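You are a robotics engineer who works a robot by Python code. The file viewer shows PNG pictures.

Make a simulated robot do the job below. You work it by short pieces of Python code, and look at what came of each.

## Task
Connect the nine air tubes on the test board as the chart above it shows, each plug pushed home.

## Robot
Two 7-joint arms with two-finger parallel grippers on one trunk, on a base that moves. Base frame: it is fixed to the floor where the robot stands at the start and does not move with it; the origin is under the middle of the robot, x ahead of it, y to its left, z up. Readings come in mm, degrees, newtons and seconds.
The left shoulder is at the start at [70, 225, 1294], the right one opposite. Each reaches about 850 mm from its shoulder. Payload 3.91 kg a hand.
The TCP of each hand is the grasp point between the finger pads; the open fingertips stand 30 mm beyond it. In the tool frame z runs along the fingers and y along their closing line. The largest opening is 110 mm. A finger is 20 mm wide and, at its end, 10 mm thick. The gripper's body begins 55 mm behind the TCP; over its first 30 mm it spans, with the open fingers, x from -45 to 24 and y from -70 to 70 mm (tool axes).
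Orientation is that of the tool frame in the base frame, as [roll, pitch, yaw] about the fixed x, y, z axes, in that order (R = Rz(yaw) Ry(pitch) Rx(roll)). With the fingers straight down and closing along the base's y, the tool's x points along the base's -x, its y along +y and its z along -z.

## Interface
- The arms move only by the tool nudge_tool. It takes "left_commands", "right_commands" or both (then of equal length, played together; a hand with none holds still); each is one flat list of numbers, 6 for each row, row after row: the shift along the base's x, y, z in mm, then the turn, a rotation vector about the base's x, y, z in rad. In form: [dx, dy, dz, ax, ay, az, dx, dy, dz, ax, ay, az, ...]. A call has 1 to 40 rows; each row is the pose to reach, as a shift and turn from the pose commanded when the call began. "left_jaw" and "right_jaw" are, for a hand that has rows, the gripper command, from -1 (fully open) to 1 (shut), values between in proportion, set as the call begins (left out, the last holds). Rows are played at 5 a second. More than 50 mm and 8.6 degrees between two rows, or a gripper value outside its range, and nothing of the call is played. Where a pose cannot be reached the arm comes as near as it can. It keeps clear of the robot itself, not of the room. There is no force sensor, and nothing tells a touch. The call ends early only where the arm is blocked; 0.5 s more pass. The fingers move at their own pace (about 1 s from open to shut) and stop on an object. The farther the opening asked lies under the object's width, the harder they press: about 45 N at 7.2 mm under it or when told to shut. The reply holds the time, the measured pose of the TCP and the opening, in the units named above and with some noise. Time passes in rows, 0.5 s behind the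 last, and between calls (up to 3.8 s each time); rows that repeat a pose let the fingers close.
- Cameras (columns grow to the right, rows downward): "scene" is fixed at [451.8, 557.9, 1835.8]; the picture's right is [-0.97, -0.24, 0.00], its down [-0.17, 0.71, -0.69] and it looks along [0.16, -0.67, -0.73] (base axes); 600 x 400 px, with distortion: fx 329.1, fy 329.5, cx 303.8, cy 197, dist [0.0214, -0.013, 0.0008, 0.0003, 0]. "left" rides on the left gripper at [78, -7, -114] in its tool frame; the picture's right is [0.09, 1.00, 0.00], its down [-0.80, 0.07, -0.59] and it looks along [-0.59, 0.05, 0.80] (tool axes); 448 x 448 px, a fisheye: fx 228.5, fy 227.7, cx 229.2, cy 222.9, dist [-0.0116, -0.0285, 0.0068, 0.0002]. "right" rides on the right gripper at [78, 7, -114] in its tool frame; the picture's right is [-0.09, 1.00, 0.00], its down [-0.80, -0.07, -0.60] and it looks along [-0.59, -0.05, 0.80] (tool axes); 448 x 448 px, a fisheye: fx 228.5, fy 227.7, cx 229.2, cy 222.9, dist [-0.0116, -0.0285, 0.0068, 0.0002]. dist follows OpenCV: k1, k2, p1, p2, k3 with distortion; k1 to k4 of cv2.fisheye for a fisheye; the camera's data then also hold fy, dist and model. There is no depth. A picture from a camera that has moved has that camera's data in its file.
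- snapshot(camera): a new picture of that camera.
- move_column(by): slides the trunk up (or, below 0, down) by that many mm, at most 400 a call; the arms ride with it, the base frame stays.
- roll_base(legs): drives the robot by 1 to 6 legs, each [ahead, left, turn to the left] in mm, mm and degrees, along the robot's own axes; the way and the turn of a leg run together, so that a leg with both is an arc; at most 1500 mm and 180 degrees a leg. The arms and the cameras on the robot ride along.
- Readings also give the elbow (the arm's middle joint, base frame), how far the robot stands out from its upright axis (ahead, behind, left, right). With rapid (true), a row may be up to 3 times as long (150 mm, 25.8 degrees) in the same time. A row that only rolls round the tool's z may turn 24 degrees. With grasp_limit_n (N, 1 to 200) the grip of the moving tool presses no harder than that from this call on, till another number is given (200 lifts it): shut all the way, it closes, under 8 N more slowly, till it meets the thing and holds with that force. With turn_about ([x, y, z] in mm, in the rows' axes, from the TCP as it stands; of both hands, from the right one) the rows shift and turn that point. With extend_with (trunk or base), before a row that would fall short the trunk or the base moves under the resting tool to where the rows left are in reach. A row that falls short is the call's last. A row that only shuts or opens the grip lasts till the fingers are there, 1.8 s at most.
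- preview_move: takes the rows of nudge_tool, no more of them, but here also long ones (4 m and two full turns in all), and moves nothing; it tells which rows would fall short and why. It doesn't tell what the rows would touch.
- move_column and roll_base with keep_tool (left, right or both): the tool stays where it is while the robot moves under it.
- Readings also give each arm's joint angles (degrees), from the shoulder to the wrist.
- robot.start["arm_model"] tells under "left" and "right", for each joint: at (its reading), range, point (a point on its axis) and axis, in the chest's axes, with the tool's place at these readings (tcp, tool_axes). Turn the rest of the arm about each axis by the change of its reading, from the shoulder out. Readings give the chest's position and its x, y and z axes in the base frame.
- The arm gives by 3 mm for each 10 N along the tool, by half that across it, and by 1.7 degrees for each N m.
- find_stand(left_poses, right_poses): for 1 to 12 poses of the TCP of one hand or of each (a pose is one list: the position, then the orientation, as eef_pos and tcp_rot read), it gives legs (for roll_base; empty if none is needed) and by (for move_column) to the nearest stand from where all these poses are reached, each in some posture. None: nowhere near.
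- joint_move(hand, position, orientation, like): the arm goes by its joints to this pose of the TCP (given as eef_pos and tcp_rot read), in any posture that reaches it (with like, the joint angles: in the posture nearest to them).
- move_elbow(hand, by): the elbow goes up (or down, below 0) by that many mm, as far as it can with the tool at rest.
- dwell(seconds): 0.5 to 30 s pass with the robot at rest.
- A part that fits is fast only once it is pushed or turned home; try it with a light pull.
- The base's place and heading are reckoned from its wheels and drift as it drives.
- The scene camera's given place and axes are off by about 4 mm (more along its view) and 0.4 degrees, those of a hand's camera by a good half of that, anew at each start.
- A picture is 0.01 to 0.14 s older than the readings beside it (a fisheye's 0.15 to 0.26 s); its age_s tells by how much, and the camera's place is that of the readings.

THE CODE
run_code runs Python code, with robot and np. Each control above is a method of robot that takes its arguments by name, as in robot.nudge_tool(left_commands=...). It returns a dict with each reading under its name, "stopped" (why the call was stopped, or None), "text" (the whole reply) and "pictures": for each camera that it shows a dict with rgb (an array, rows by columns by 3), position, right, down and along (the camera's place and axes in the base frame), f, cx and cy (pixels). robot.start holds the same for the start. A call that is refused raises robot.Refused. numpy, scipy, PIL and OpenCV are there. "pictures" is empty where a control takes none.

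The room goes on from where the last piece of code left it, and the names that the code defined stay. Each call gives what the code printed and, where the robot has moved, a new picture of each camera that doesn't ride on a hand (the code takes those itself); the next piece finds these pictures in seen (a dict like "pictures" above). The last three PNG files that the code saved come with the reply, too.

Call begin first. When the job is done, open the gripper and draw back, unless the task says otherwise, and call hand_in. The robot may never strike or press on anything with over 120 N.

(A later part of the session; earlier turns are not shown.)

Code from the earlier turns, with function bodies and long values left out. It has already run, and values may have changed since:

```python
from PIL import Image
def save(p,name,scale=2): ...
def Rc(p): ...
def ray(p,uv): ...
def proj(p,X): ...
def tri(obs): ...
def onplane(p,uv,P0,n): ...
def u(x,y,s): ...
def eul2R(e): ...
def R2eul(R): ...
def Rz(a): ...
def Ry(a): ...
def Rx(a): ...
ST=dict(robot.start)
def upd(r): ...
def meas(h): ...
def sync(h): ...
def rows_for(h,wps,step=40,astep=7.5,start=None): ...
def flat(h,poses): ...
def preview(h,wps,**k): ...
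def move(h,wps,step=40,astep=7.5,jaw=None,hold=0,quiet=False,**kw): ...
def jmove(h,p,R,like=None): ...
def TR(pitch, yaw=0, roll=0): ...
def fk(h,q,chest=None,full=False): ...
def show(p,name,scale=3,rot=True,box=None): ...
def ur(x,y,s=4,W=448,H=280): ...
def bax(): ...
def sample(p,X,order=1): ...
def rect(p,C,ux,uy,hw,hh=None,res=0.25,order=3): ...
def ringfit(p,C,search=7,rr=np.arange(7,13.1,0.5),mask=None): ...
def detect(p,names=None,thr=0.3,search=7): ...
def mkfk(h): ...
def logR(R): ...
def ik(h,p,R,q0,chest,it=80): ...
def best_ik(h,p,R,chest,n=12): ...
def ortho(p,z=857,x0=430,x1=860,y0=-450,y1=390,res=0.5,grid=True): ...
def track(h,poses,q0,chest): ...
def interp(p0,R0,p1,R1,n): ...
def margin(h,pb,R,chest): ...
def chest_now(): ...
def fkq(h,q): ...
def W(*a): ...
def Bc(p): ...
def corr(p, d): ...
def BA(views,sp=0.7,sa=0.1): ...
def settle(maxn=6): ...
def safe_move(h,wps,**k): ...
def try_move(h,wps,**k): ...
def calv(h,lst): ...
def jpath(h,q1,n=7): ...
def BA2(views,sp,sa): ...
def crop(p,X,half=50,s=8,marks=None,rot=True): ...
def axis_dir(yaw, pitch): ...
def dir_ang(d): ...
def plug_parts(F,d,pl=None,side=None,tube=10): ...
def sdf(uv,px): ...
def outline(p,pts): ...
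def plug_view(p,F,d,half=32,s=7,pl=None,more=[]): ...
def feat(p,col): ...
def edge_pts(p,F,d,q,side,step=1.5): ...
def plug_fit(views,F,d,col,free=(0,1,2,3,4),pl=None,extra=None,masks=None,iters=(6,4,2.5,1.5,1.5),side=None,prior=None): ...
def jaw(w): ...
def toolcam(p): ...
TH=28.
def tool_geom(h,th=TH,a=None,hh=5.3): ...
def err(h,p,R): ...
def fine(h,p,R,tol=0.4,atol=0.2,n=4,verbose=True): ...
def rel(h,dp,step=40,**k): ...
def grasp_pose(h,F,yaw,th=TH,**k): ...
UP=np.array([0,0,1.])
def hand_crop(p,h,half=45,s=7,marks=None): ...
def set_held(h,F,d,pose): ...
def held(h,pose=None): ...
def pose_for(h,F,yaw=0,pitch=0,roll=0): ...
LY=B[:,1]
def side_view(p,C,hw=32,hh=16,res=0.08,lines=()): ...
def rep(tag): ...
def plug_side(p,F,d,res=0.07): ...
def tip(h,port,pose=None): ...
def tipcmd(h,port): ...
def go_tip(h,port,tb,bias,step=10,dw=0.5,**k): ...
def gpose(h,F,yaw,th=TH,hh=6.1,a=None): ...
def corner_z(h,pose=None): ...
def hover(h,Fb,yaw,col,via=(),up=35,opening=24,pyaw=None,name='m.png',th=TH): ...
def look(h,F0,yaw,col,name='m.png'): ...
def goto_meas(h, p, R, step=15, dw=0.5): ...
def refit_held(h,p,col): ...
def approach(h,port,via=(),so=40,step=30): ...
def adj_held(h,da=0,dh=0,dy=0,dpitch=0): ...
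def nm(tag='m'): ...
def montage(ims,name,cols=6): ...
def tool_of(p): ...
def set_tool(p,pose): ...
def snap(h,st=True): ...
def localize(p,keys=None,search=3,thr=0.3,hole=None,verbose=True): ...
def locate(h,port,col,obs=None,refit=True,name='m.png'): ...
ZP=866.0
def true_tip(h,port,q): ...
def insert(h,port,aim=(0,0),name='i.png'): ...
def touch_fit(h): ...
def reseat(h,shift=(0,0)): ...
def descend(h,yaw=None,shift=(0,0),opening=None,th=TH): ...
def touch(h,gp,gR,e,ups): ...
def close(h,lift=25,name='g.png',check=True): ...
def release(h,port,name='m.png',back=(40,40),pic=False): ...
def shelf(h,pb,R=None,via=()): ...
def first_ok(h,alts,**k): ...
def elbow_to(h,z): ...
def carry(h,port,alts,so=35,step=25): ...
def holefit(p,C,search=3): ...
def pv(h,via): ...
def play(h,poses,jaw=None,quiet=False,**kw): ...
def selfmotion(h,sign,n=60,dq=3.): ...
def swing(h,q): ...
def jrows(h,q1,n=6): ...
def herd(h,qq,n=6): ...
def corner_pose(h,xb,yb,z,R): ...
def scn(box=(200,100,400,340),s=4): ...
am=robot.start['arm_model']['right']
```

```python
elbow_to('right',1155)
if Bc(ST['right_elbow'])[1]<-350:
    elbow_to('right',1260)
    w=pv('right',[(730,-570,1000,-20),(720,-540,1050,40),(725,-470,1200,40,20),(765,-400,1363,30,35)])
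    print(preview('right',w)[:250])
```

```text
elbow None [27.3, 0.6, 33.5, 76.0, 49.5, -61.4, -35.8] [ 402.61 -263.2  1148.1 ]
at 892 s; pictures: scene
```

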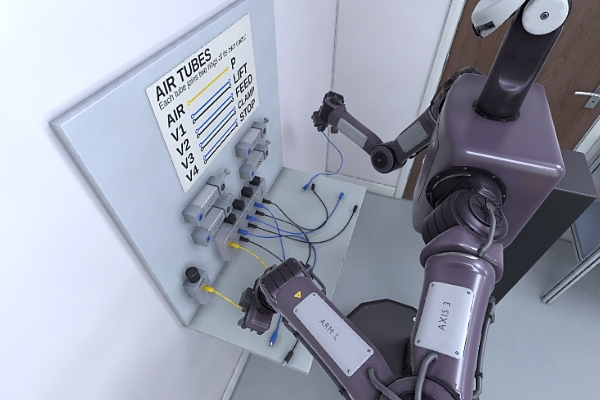

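```python
def slope(h):
    o=selfmotion(h,1,n=6); e0=Bc(fkq(h,np.array(ST[h+'_joint angles']))[2]); return np.round(o[-1][2]-e0,1)
elbow_to('right',1100); print(slope('right'))
safe_move('right',pv('right',[(745,-570,960,-80)]),step=20,astep=6.5); print(slope('right'),Bc(ST['right_elbow']))
safe_move('right',pv('right',[(745,-540,980,-50)]),step=20,astep=6.5); print(slope('right'),Bc(ST['right_elbow']))
```

```text
elbow None [20.8, 6.4, 25.9, 77.9, 39.8, -67.7, -18.6] [ 370.09 -287.83 1137.1 ]
[-18.6 -18.3  -4.2]
right t 894.5 pos [ 736.86 -541.21  981.2 ] err [-3.52  2.61 -2.92] grip 11.3 q [34.2, 8.5, 14.1, 54.4, 63.4, -60.2, 0.1]
[-17.2 -21.1  -7.1] [ 429.92 -298.84 1173.9 ]
right t 896.1 pos [ 725.26 -517.07 1001.7 ] err [-2.65  2.57 -2.42] grip 11.3 q [20.0, 5.0, 19.5, 79.2, 45.9, -67.9, -17.8]
[-17.9 -20.9  -3.8] [ 368.34 -281.29 1135.2 ]
at 896 s; pictures: scene
```

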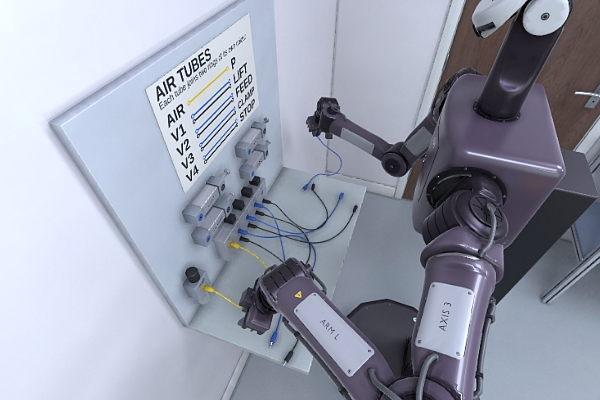

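```python
for yw in (-25,0,15):
    safe_move('right',pv('right',[(735,-540,1000,yw)]),step=20,astep=6.5); s=slope('right'); print(s,Bc(ST['right_elbow']))
    if s[2]>2.5: break
o=selfmotion('right',1,n=120)
for q,m,e in o[::8]+o[-1:]: print(np.round(q),round(m,1),np.round(e))
```

```text
right t 897.2 pos [ 708.18 -527.97 1022.2 ] err [-2.73  0.8  -1.92] grip 11.3 q [18.4, -0.6, 36.2, 89.6, 20.6, -75.0, -34.1]
[-12.9 -11.5  -4.1] [ 359.97 -256.37 1127.7 ]
right t 898.4 pos [ 705.17 -538.68 1020.8 ] err [-3.25  1.32 -3.32] grip 11.3 q [27.0, -2.0, 53.5, 85.4, -1.1, -83.2, -52.7]
[-5.1 -6.7 -2.6] [ 399.28 -251.6  1146.2 ]
right t 899.4 pos [ 707.37 -545.57 1021.5 ] err [-1.96  1.3  -2.62] grip 11.3 q [32.3, 1.0, 60.1, 79.3, -10.1, -88.8, -63.2]
[-1.7 -6.1 -0.5] [ 420.42 -271.14 1163.1 ]
[ 32.   1.  60.  79. -12. -89. -61.] 24.1 [ 419. -272. 1160.]
[ 32.   3.  63.  77. -30. -88. -46.] 25.9 [ 417. -282. 1160.]
[ 32.   6.  64.  74. -48. -87. -30.] 27.9 [ 415. -298. 1161.]
[ 31.  11.  62.  70. -63. -84. -13.] 20.5 [ 409. -321. 1163.]
[ 28.  17.  56.  66. -75. -77.   3.] 8.8 [ 394. -352. 1165.]
[ 24.  25.  45.  64. -79. -64.  16.] 4.5 [ 370. -387. 1170.]
[ 19.  34.  32.  64. -78. -50.  26.] 5.6 [ 345. -423. 1183.]
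[ 15.  43.  19.  66. -74. -36.  35.] 9.6 [ 325. -458. 1206.]
[ 14.  53.   5.  68. -69. -22.  44.] 15.4 [ 311. -488. 1239.]
[ 15.  62. -10.  70. -62. -11.  52.] 22.5 [ 306. -511. 1276.]
[ 22.  70. -27.  73. -54.  -3.  60.] 29.7 [ 308. -526. 1310.]
[ 32.  74. -46.  74. -48.   2.  66.] 35.7 [ 312. -533. 1336.]
[ 46.  77. -64.  75. -44.   6.  70.] 40.4 [ 317. -536. 1355.]
[ 60.  78. -83.  76. -40.   8.  74.] 44.4 [ 322. -537. 1369.]
[  74.   78. -101.   77.  -36.   10.   78.] 46.2 [ 328. -537. 1383.]
[  87.   77. -117.   77.  -32.   12.   81.] 30.1 [ 333. -536. 1395.]
at 899 s; pictures: scene
```

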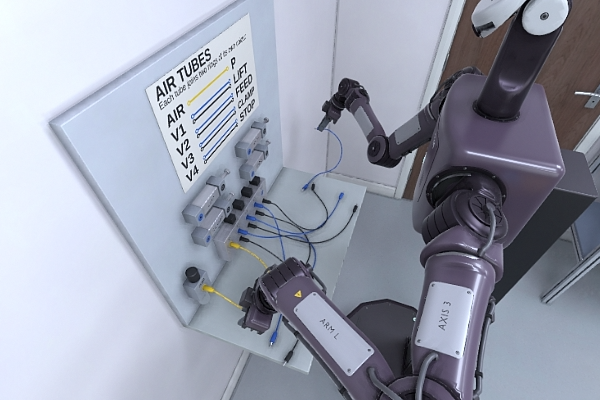

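```python
safe_move('right',pv('right',[(735,-540,1000,32)]),step=20,astep=6.5); s=slope('right'); print(s,Bc(ST['right_elbow']))
if s[2]>0.8:
    elbow_to('right',ST['right_elbow'][2]+60); print(slope('right'))
o=selfmotion('right',1,n=120)
for q,m,e in o[::8]+o[-1:]: print(np.round(q),round(m,1),np.round(e))
```

```text
right t 900.6 pos [ 712.07 -552.39 1022.5 ] err [-0.39  1.7  -1.62] grip 11.3 q [37.0, 6.8, 63.5, 69.7, -17.8, -94.6, -73.6]
[ 0.2 -6.9  1.9] [ 433.17 -304.41 1177.3 ]
elbow None [49.3, 13.3, 54.3, 52.1, 76.4, -86.2, -158.3] [ 475.6  -334.21 1231.5 ]
[14.  -4.6 21.8]
[  50.   13.   55.   51.   78.  -85. -160.] 6.3 [ 480. -332. 1232.]
[  57.   14.   65.   48.   84.  -74. -171.] 0.5 [ 496. -337. 1258.]
at 903 s; pictures: scene
```

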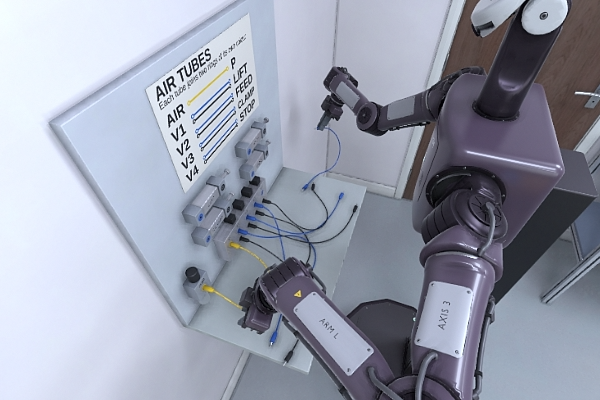

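```python
elbow_to('right',1180)
safe_move('right',pv('right',[(735,-540,1000,12)]),step=20,astep=6.5)
for s in (1,-1):
    o=selfmotion('right',s,n=150)
    print(s,len(o))
    for q,m,e in o[::15]+o[-1:]: print(np.round(q),round(m,1),np.round(e))
```

```text
elbow None [38.4, 7.8, 53.7, 67.4, 32.5, -94.3, -115.1] [ 440.62 -307.09 1186.6 ]
right t 905.4 pos [ 707.62 -544.24 1022.  ] err [-1.38  1.29 -2.12] grip 11.3 q [36.1, 0.7, 53.1, 77.1, 41.9, -86.3, -105.4]
1 39
[  37.    1.   53.   77.   44.  -86. -107.] 23.8 [ 440. -267. 1175.]
[  47.    2.   59.   69.   71.  -78. -139.] 12.8 [ 476. -277. 1210.]
[  64.    2.   82.   67.   78.  -55. -162.] 6.2 [ 521. -279. 1278.]
[  73.    4.   96.   68.   75.  -42. -172.] 0.4 [ 537. -287. 1321.]
-1 150
[  36.    1.   53.   78.   40.  -86. -103.] 23.6 [ 436. -266. 1172.]
[ 32.  -0.  57.  81.   6. -88. -74.] 22.6 [ 420. -261. 1160.]
[ 31.   2.  61.  79. -27. -87. -45.] 24.8 [ 413. -274. 1156.]
[ 30.   9.  61.  73. -59. -84. -14.] 25.2 [ 405. -309. 1158.]
[ 24.  22.  47.  67. -77. -68.  15.] 6.7 [ 373. -371. 1163.]
[ 15.  39.  24.  68. -75. -42.  35.] 9.0 [ 327. -441. 1193.]
[ 12.  58.  -2.  72. -64. -18.  51.] 20.1 [ 304. -499. 1256.]
[ 24.  72. -33.  75. -51.  -3.  66.] 33.3 [ 307. -528. 1322.]
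[ 48.  78. -68.  77. -42.   4.  75.] 42.1 [ 316. -535. 1359.]
[  75.   78. -102.   78.  -35.    8.   81.] 44.7 [ 327. -536. 1385.]
[ 100.   75. -134.   79.  -27.   11.   88.] 12.7 [ 340. -533. 1411.]
at 905 s; pictures: scene
```

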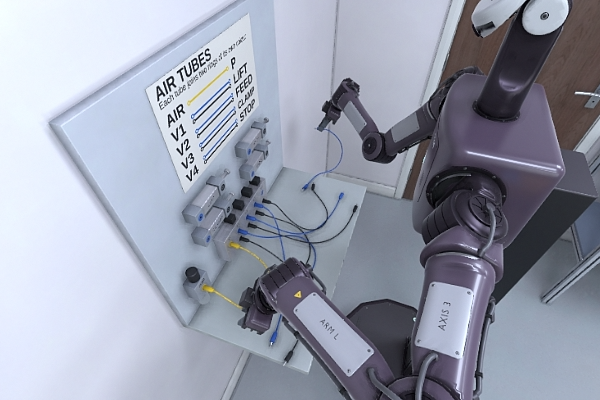

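```python
elbow_to('right',1100)
r=upd(robot.move_elbow(hand='right',by=float(1360-ST['right_elbow'][2]))); print(r['text'][:300]); print(ST['right_joint angles'],Bc(ST['right_elbow']))
```

```text
elbow None [31.6, -0.1, 57.8, 80.9, -0.5, -87.7, -68.1] [ 417.95 -266.18 1156.5 ]
t: 909.4
left_eef_pos: [654.8, 258.4, 1083.9]
left_tcp_rot: [-179.8, 30.2, -176.5]
left_grip_width: 22.3
left_joint angles: [107.8, 88.0, -128.9, 125.5, -47.5, -31.7, 126.3]
left_elbow: [336.8, 468.4, 1403.2]
right_eef_pos: [641.1, -620.1, 1020.6]
right_tcp_rot: [-180.0, 28.3, -174.4]
right_grip_wid
[72.6, 3.7, 95.0, 67.7, 75.3, -42.8, -171.1] [ 531.75 -288.07 1316.7 ]
at 909 s; pictures: scene
```

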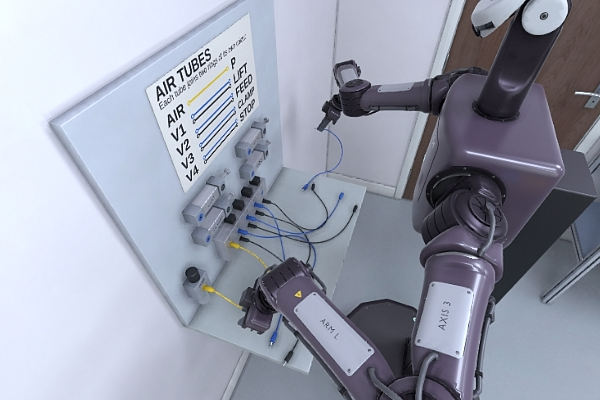

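```python
elbow_to('right',1100)
tail=[(760,-355,1350,10,60),(745,-300,1335,10,55),(735,-200,1295,15,45),(725,-110,1230,15,35),(720,-100,1150,10,20),(725,-120,1070,0,0),(770,-120,985,0,0)]
for alt in ([(730,-540,1080,10,30),(735,-490,1200,10,48),(760,-400,1375,10,62)],[(730,-540,1080,10,30),(735,-490,1200,10,48),(760,-400,1375,10,62)]+tail):
    print(len(alt),len(rows_for('right',pv('right',alt),40,7.5)),preview('right',pv('right',alt))[:300])
```

```text
elbow None [31.8, -0.2, 57.3, 80.9, 3.3, -87.7, -71.3] [ 417.9  -265.79 1159.7 ]
3 13 every row is in reach
10 32 every row is in reach
at 912 s; pictures: scene
```

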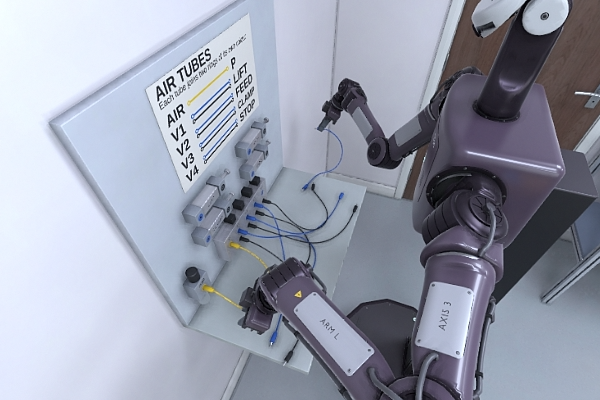

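```python
first_ok('right',[pv('right',[(745,-540,1080,10,30),(760,-490,1200,10,48),(775,-400,1378,10,62)]),pv('right',[(730,-540,1080,10,30),(735,-490,1200,10,48),(760,-400,1375,10,62)])],step=20,astep=6.5)
upd(robot.dwell(seconds=2))
print(ST['right_joint angles'],Bc(ST['right_elbow']),ST['right_grip_width'])
montage([scn((200,20,400,260))],'m.png',1)
```

```text
right t 919.1 pos [ 741.13 -404.36 1365.9 ] err [-0.61  1.51  0.04] grip 11.3 q [13.8, 16.6, 39.6, 118.6, -61.0, -25.1, 44.1]
[13.8, 16.6, 39.6, 118.6, -61.0, -25.1, 44.1] [ 332.67 -345.53 1138.6 ] 11.3
at 921 s; pictures: scene, m62.png
```

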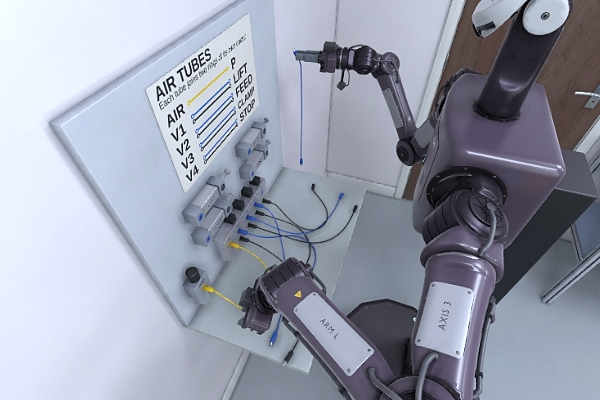

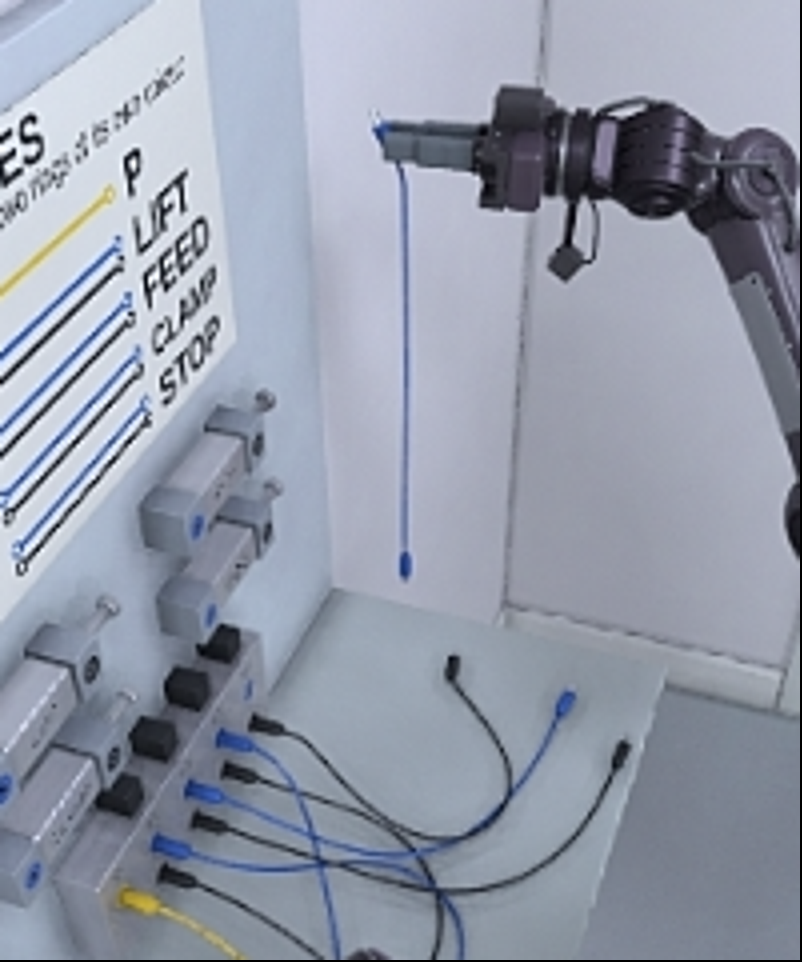

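```python
ps=snap('scene',False)
for y in (-400,-407,-415): print(Bc(onplane(ps,(301.3,165.3),W(0,y,0),LY)))
print('check plug tip',Bc(onplane(ps,(294,47.5),W(0,-399,0),LY)),Bc(held('right')[0]))
print('black',Bc(onplane(ps,(200+453/4,20+655/4),W(0,0,866),UP)))
```

```text
[ 766.26 -400.    897.07]
[ 768.91 -407.    890.53]
[ 771.94 -415.    883.06]
check plug tip [ 788.14 -399.   1392.65] [ 774.35 -398.57 1378.07]
black [ 690.52 -340.51  866.  ]
at 924 s; pictures: none, as the robot has not moved
```

```python
A=[(765,-348,1378,12,62),(762,-345,1352,12,62),(735,-312,1346,20,60),(695,-255,1332,35,55),(665,-185,1303,45,48),(650,-120,1262,45,40),(650,-80,1215,40,30)]
Bt=[(680,-100,1140,20,15),(720,-120,1060,0,0),(770,-120,985,0,0)]
print(preview('right',pv('right',A))[:300]); print(preview('right',pv('right',A+Bt))[:300])
```

```text
every row is in reach
every row is in reach
at 924 s; pictures: scene
```

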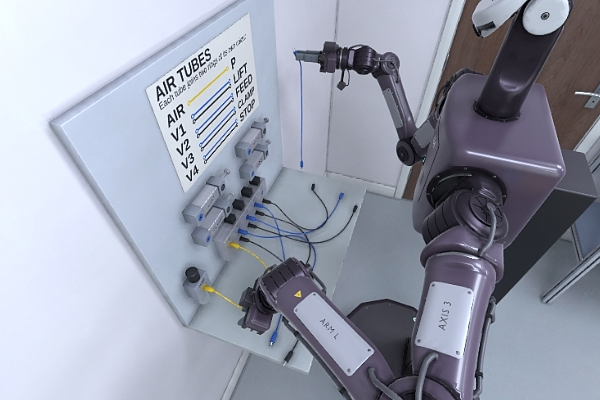

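```python
safe_move('right',pv('right',A[:1]),step=8); upd(robot.dwell(seconds=2.5))
safe_move('right',pv('right',A[1:4]),step=14,astep=5); a=scn()
safe_move('right',pv('right',A[4:]),step=14,astep=5); b=scn()
print(ST['right_joint angles'],Bc(ST['right_elbow']))
montage([a,b],'m.png',2)
```

```text
right t 925.5 pos [ 731.47 -353.02 1365.2 ] err [-0.5   2.   -0.66] grip 11.3 q [11.4, 13.0, 35.6, 125.2, -60.1, -28.2, 45.5]
right t 930.5 pos [ 664.25 -272.6  1322.9 ] err [-2.08  2.48 -1.16] grip 11.3 q [0.1, 23.2, 35.8, 131.4, -71.1, -6.9, 57.8]
right t 934.7 pos [ 620.81 -103.02 1220.9 ] err [-2.32 -0.47 -1.7 ] grip 11.3 q [7.1, 31.3, -6.2, 139.0, -69.6, -40.3, 74.7]
[7.1, 31.3, -6.2, 139.0, -69.6, -40.3, 74.7] [ 297.74 -402.14 1158.  ]
at 935 s; pictures: scene, m63.png
```

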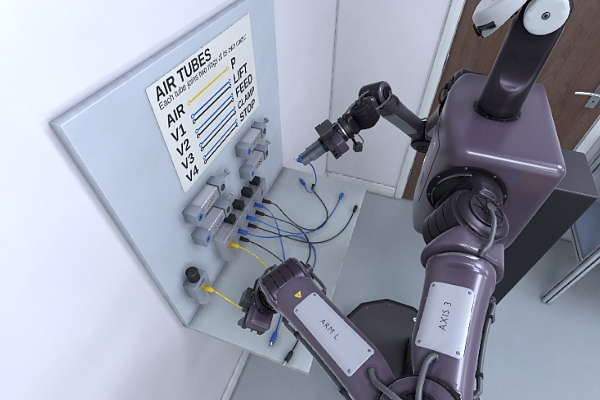

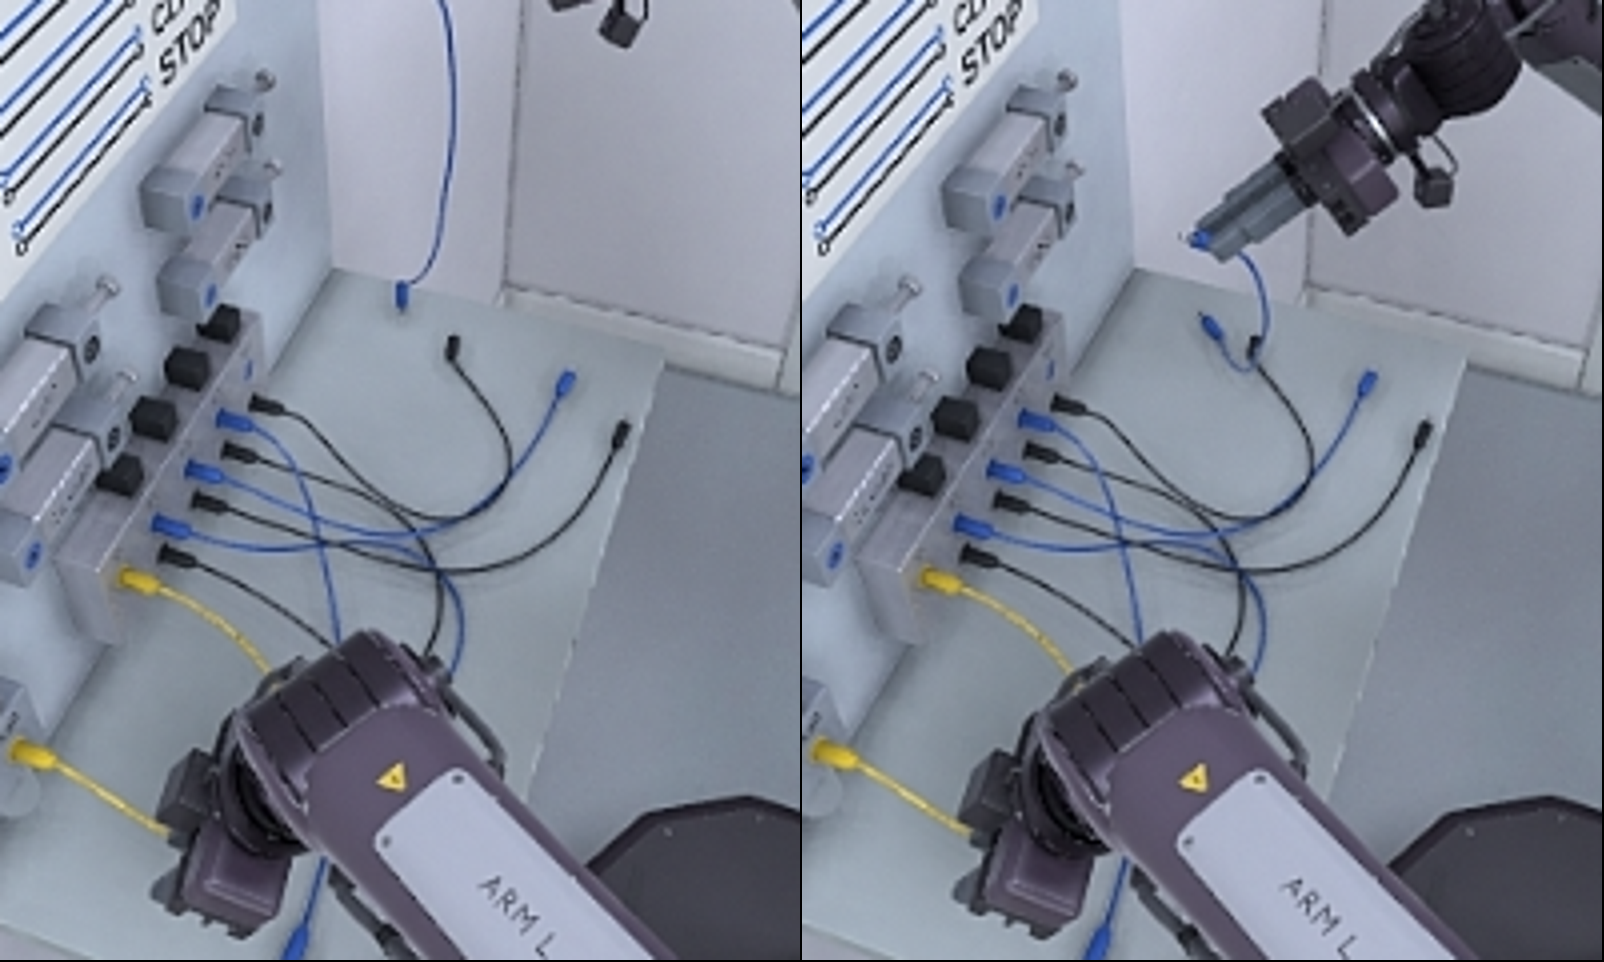

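```python
elbow_to('right',1260)
i=carry('right','V4b',[Bt[:2]],so=32,step=20)
print(ST['right_joint angles'],Bc(ST['right_elbow']))
p=locate('right','V4b','b')
```

```text
elbow None [20.7, 58.0, -27.4, 140.4, -46.6, -33.6, 84.4] [ 323.55 -498.13 1260.7 ]
right t 939.2 pos [ 742.15 -117.71 1009.7 ] err [-1.19  1.87  0.38] grip 11.3 q [57.6, 30.9, -76.4, 88.9, -59.7, -47.9, 127.3]
[57.6, 30.9, -76.4, 88.9, -59.7, -47.9, 127.3] [ 478.29 -387.04 1268.3 ]
axial refit -0.2 a 21.2
loc right ['V4b'] shift [-0.17 -0.82 -0.26] [ 0.01 -0.02 -0.  ] res 0.01
OFF [-0.28 -0.64 -0.85] tip [-20.91   1.15  -0.12] [-0.1 -0.1]
at 940 s; pictures: scene, m64.png
```

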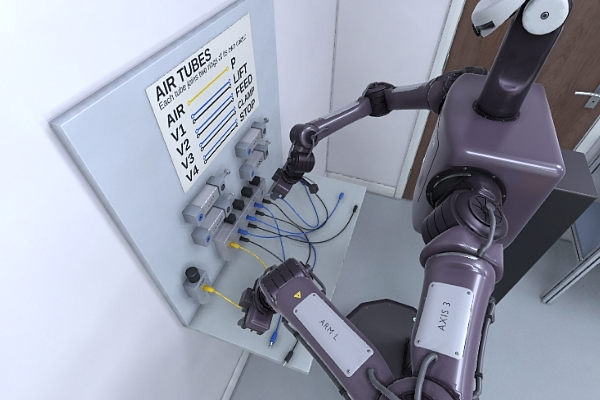

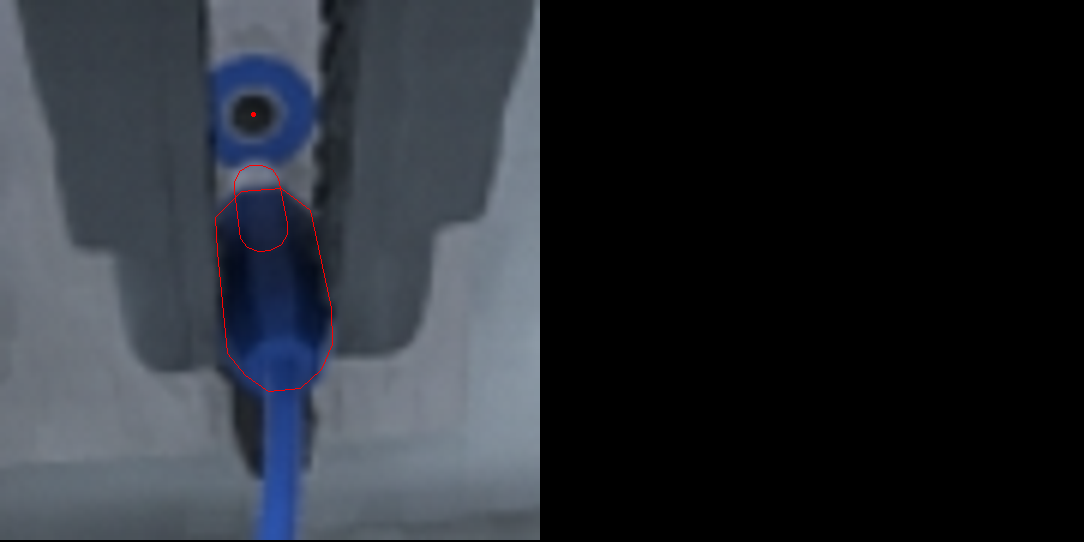

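```python
if insert('right','V4b'):
    release('right','V4b',pic=True)
    p=shelf('right',(570,-230,1040),via=[(W(680,-150,1090),TR(25,0))])
```

```text
fix ['V4b'] [-16.1    0.63  -0.91] [-0.54  2.43 -0.18]
 fix ['V4b'] [-14.86  -0.09  -0.42] [-1.39  2.34 -0.6 ]
 fix ['V4b'] [-10.98  -0.57  -0.07] [-0.95  1.82 -0.46]
enter 0 [(-3.4, 0.0, 0.5), (-1.0, -1.2, -0.1), (2.7, 0.0, -0.7), (4.1, 0.2, 0.4), (7.0, -0.2, -0.4)]
push [ 7.1  7.8 11.6 12.7 12.8] at [12.78  0.44  0.16] grip 11.3
pull [12.61  0.28  0.21]
no rings
GOOD
no rings
at 964 s; pictures: scene, i65.png, m66.png, o67.png
```

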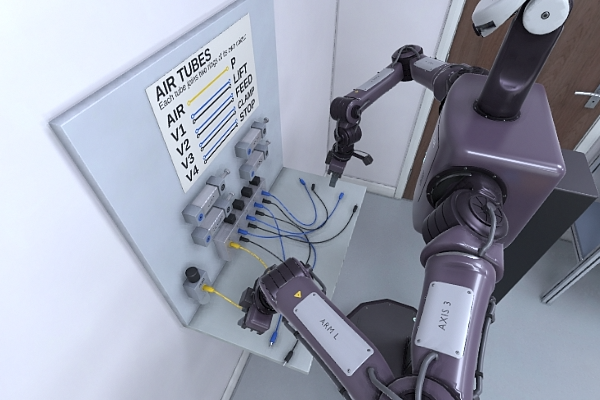

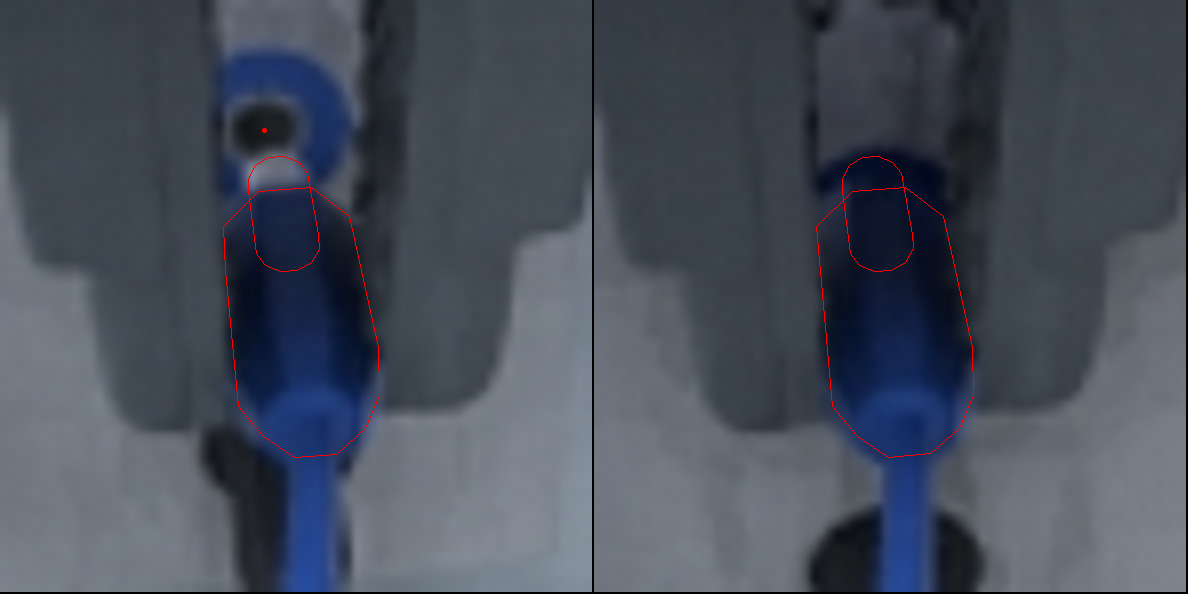

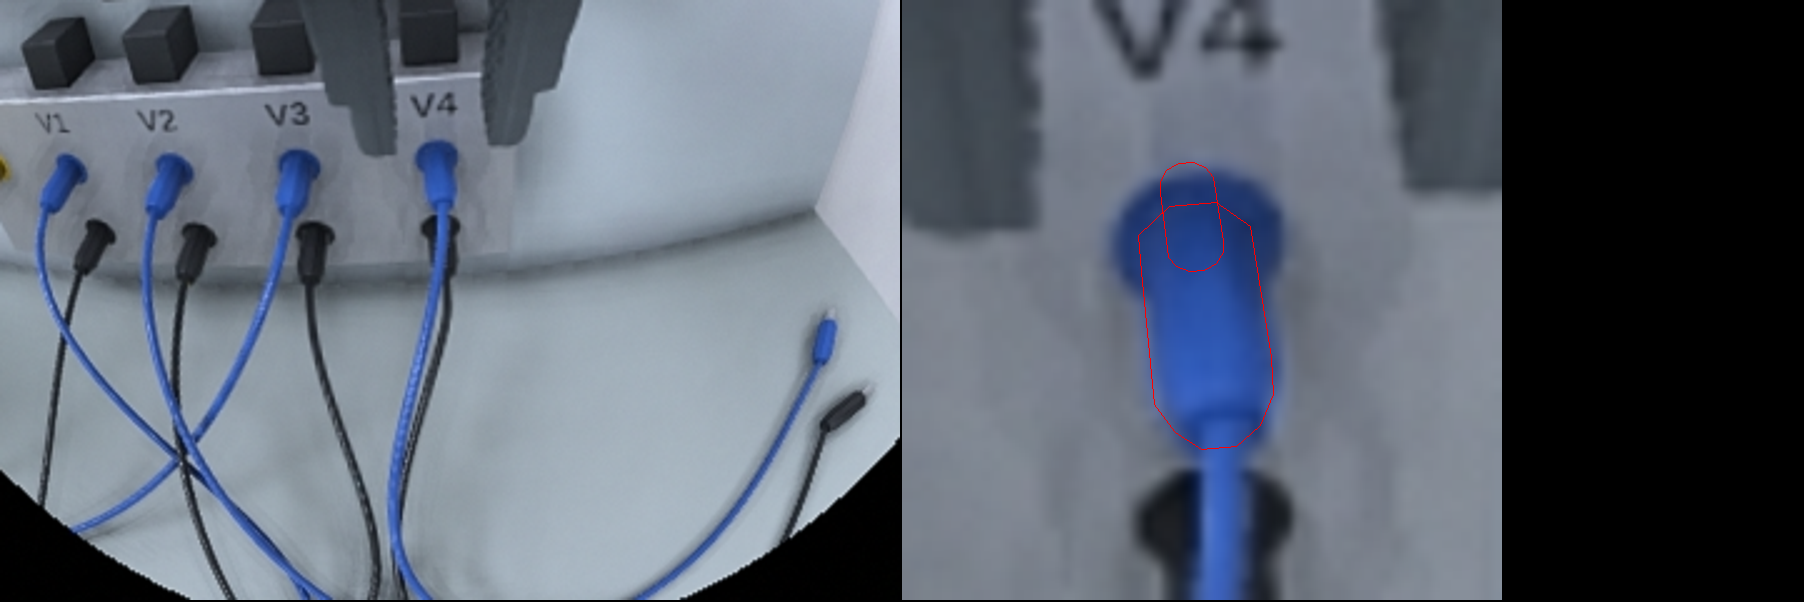

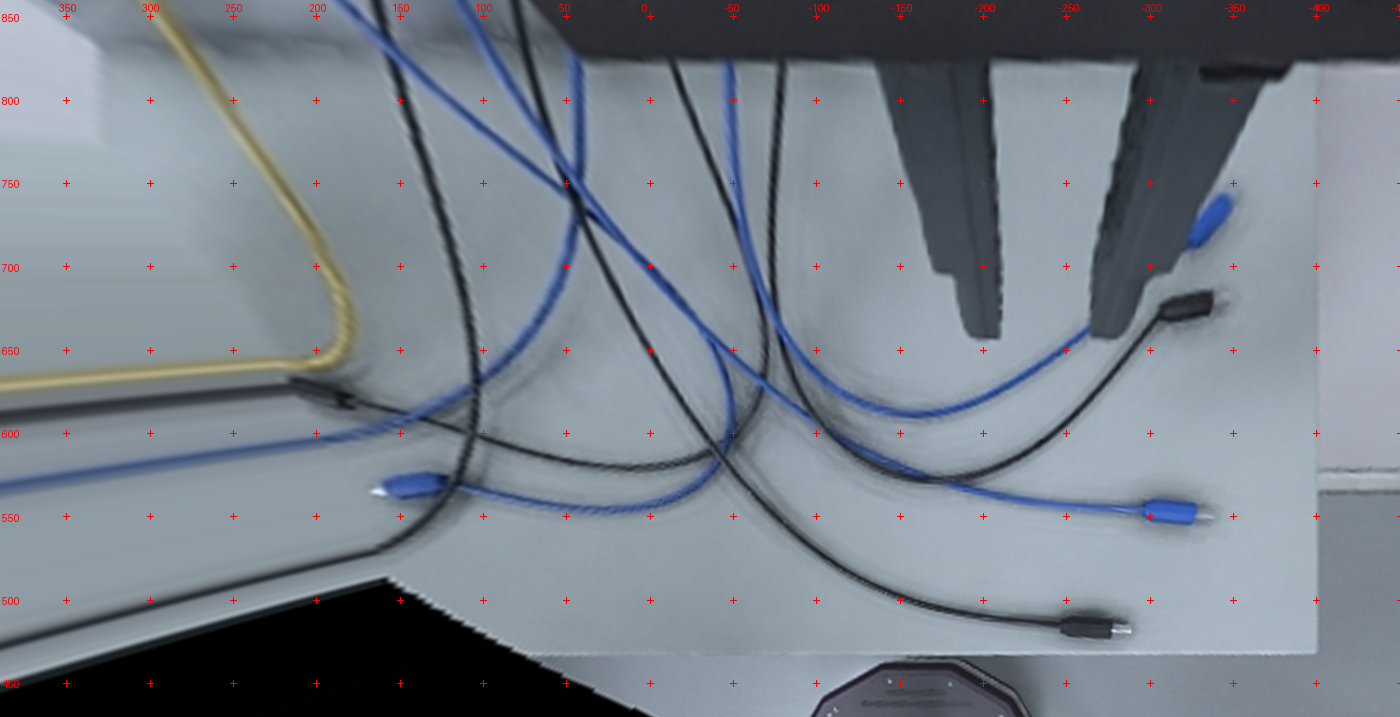

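```python
safe_move('right',[(W(640,-330,1000),TR(30,0))])
elbow_to('right',1150)
gp,gR=gpose('right',W(483,-275,ZP),-92,TH)
for via in ([(W(580,-320,970),TR(28,-45))],[(W(640,-330,970),TR(28,-60)),(W(560,-290,950),TR(28,-90))]):
    print(preview('right',via+[(gp+35*UP,gR),(gp,gR)])[:250])
```

```text
right t 965.2 pos [ 636.15 -329.94  998.7 ] err [-3.85  0.06 -1.3 ] grip 24.2 q [61.0, 75.6, -95.8, 114.7, -31.2, -33.9, 110.1]
elbow None [-13.0, 28.8, 8.5, 112.6, -53.9, -55.7, 62.5] [ 209.56 -393.14 1147.3 ]
every row is in reach
every row is in reach
at 968 s; pictures: scene
```

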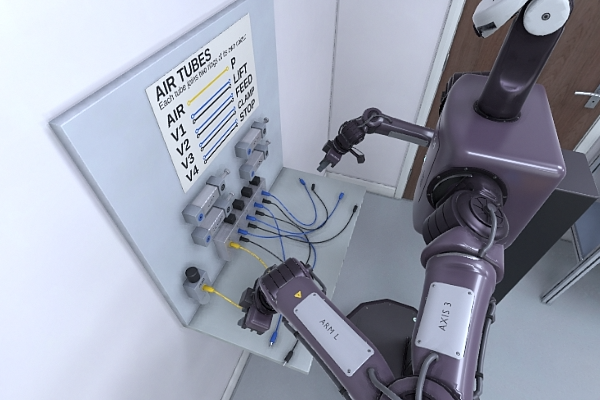

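```python
hover('right',(483,-275),-92,'k',via=[(W(640,-330,970),TR(28,-60)),(W(560,-290,950),TR(28,-90))],opening=24)
print(ST['right_joint angles'],Bc(ST['right_elbow']))
```

```text
right t 972.0 pos [ 480.34 -245.7   925.  ] err [-3.56  3.63 -0.64] grip 24.2 q [-6.0, 36.5, -45.3, 112.8, 9.5, -103.8, 130.9]
plug [ 483.05 -277.    866.    -93.84    0.  ] 0.09
[-6.1, 36.5, -45.2, 112.9, 9.6, -103.8, 130.8] [ 235.16 -416.5  1157.5 ]
at 973 s; pictures: scene, m68.png
```

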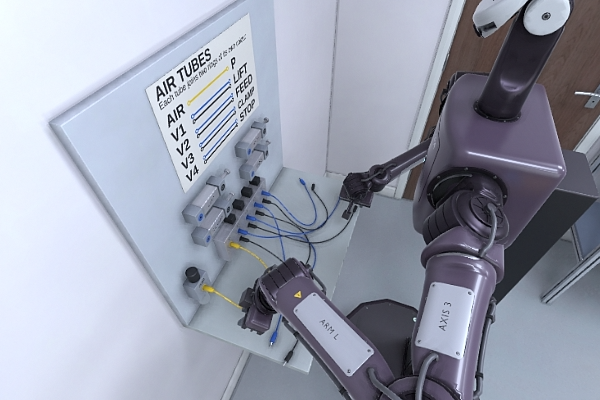

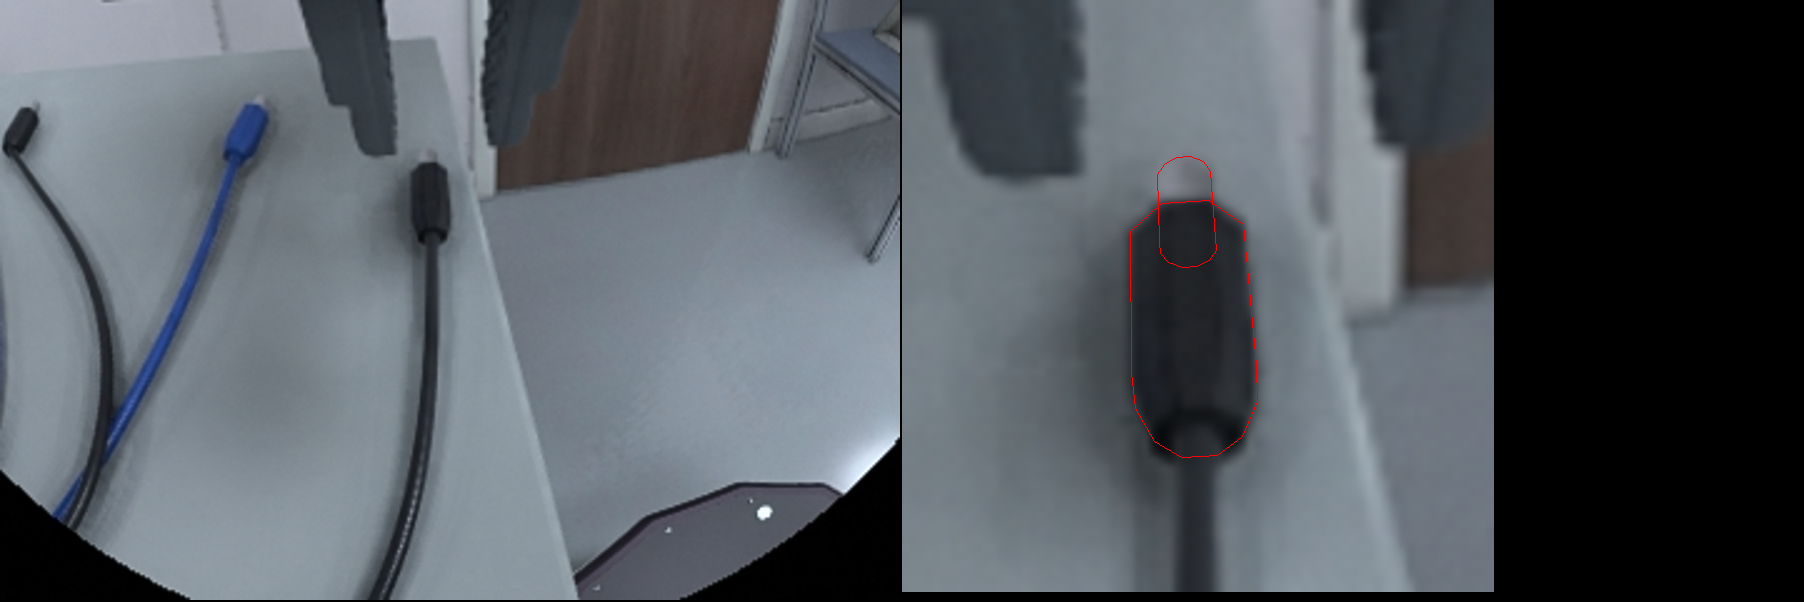

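```python
if descend('right',opening=20.5): close('right')
```

```text
corner z [860.7  860.52 860.49] xy err [ 1.58 -1.4 ]
plug [ 483.2  -275.19  867.34  -94.85    0.  ] in tool: a 20.0 y -1.7 fit 0.23
reseat 860.1671386402846 860.1033470600586 860.1033470600586
plug [ 483.31 -274.54  866.91  -93.67    0.  ] in tool: a 23.2 y -0.8 fit 0.13
grip 11.3 11.3
axial refit 1.0 a 24.2
at 988 s; pictures: scene, g69.png
```

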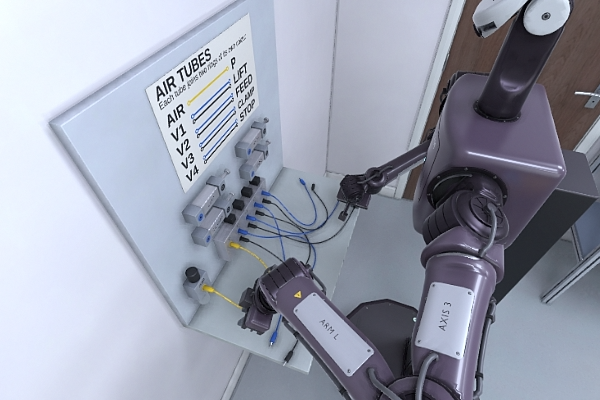

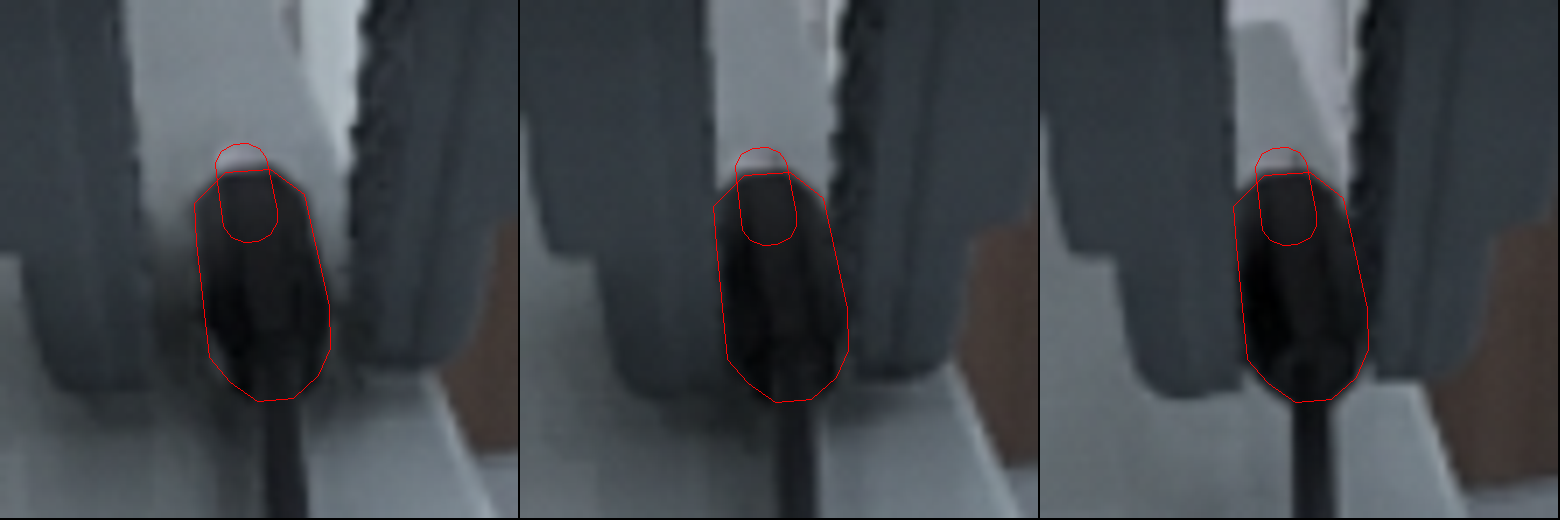

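```python
i=carry('right','FEEDk',[[(520,-275,950,-80),(590,-260,1030,-45),(690,-205,1105,-10)],[(560,-280,950,-60),(640,-260,1020,-20),(700,-205,1105,0)]],so=32,step=22)
print(i,ST['right_joint angles'],Bc(ST['right_elbow']))
p=locate('right','FEEDk','k')
big=np.array(Image.fromarray(p['rgb']).resize((896,896),Image.BICUBIC).rotate(180))
montage([big,scn()],'s.png',2)
```

```text
right t 992.6 pos [ 739.89 -183.68 1134.8 ] err [-0.49  0.89 -4.49] grip 11.3 q [14.0, 0.2, -7.2, 110.0, -15.8, -95.4, 22.4]
0 [14.0, 0.2, -7.2, 110.0, -15.8, -95.4, 22.4] [ 341.5  -248.81 1123.1 ]
axial refit 0.0 a 24.2
loc right ['FEEDb', 'FEEDk'] shift [-0.14 -0.21  0.16] [-0.   -0.    0.01] res 0.01
OFF [0.31 0.63 0.4 ] tip [-19.29   1.05  -4.21] [-0.1  0. ]
at 994 s; pictures: scene, m70.png, s71.png
```

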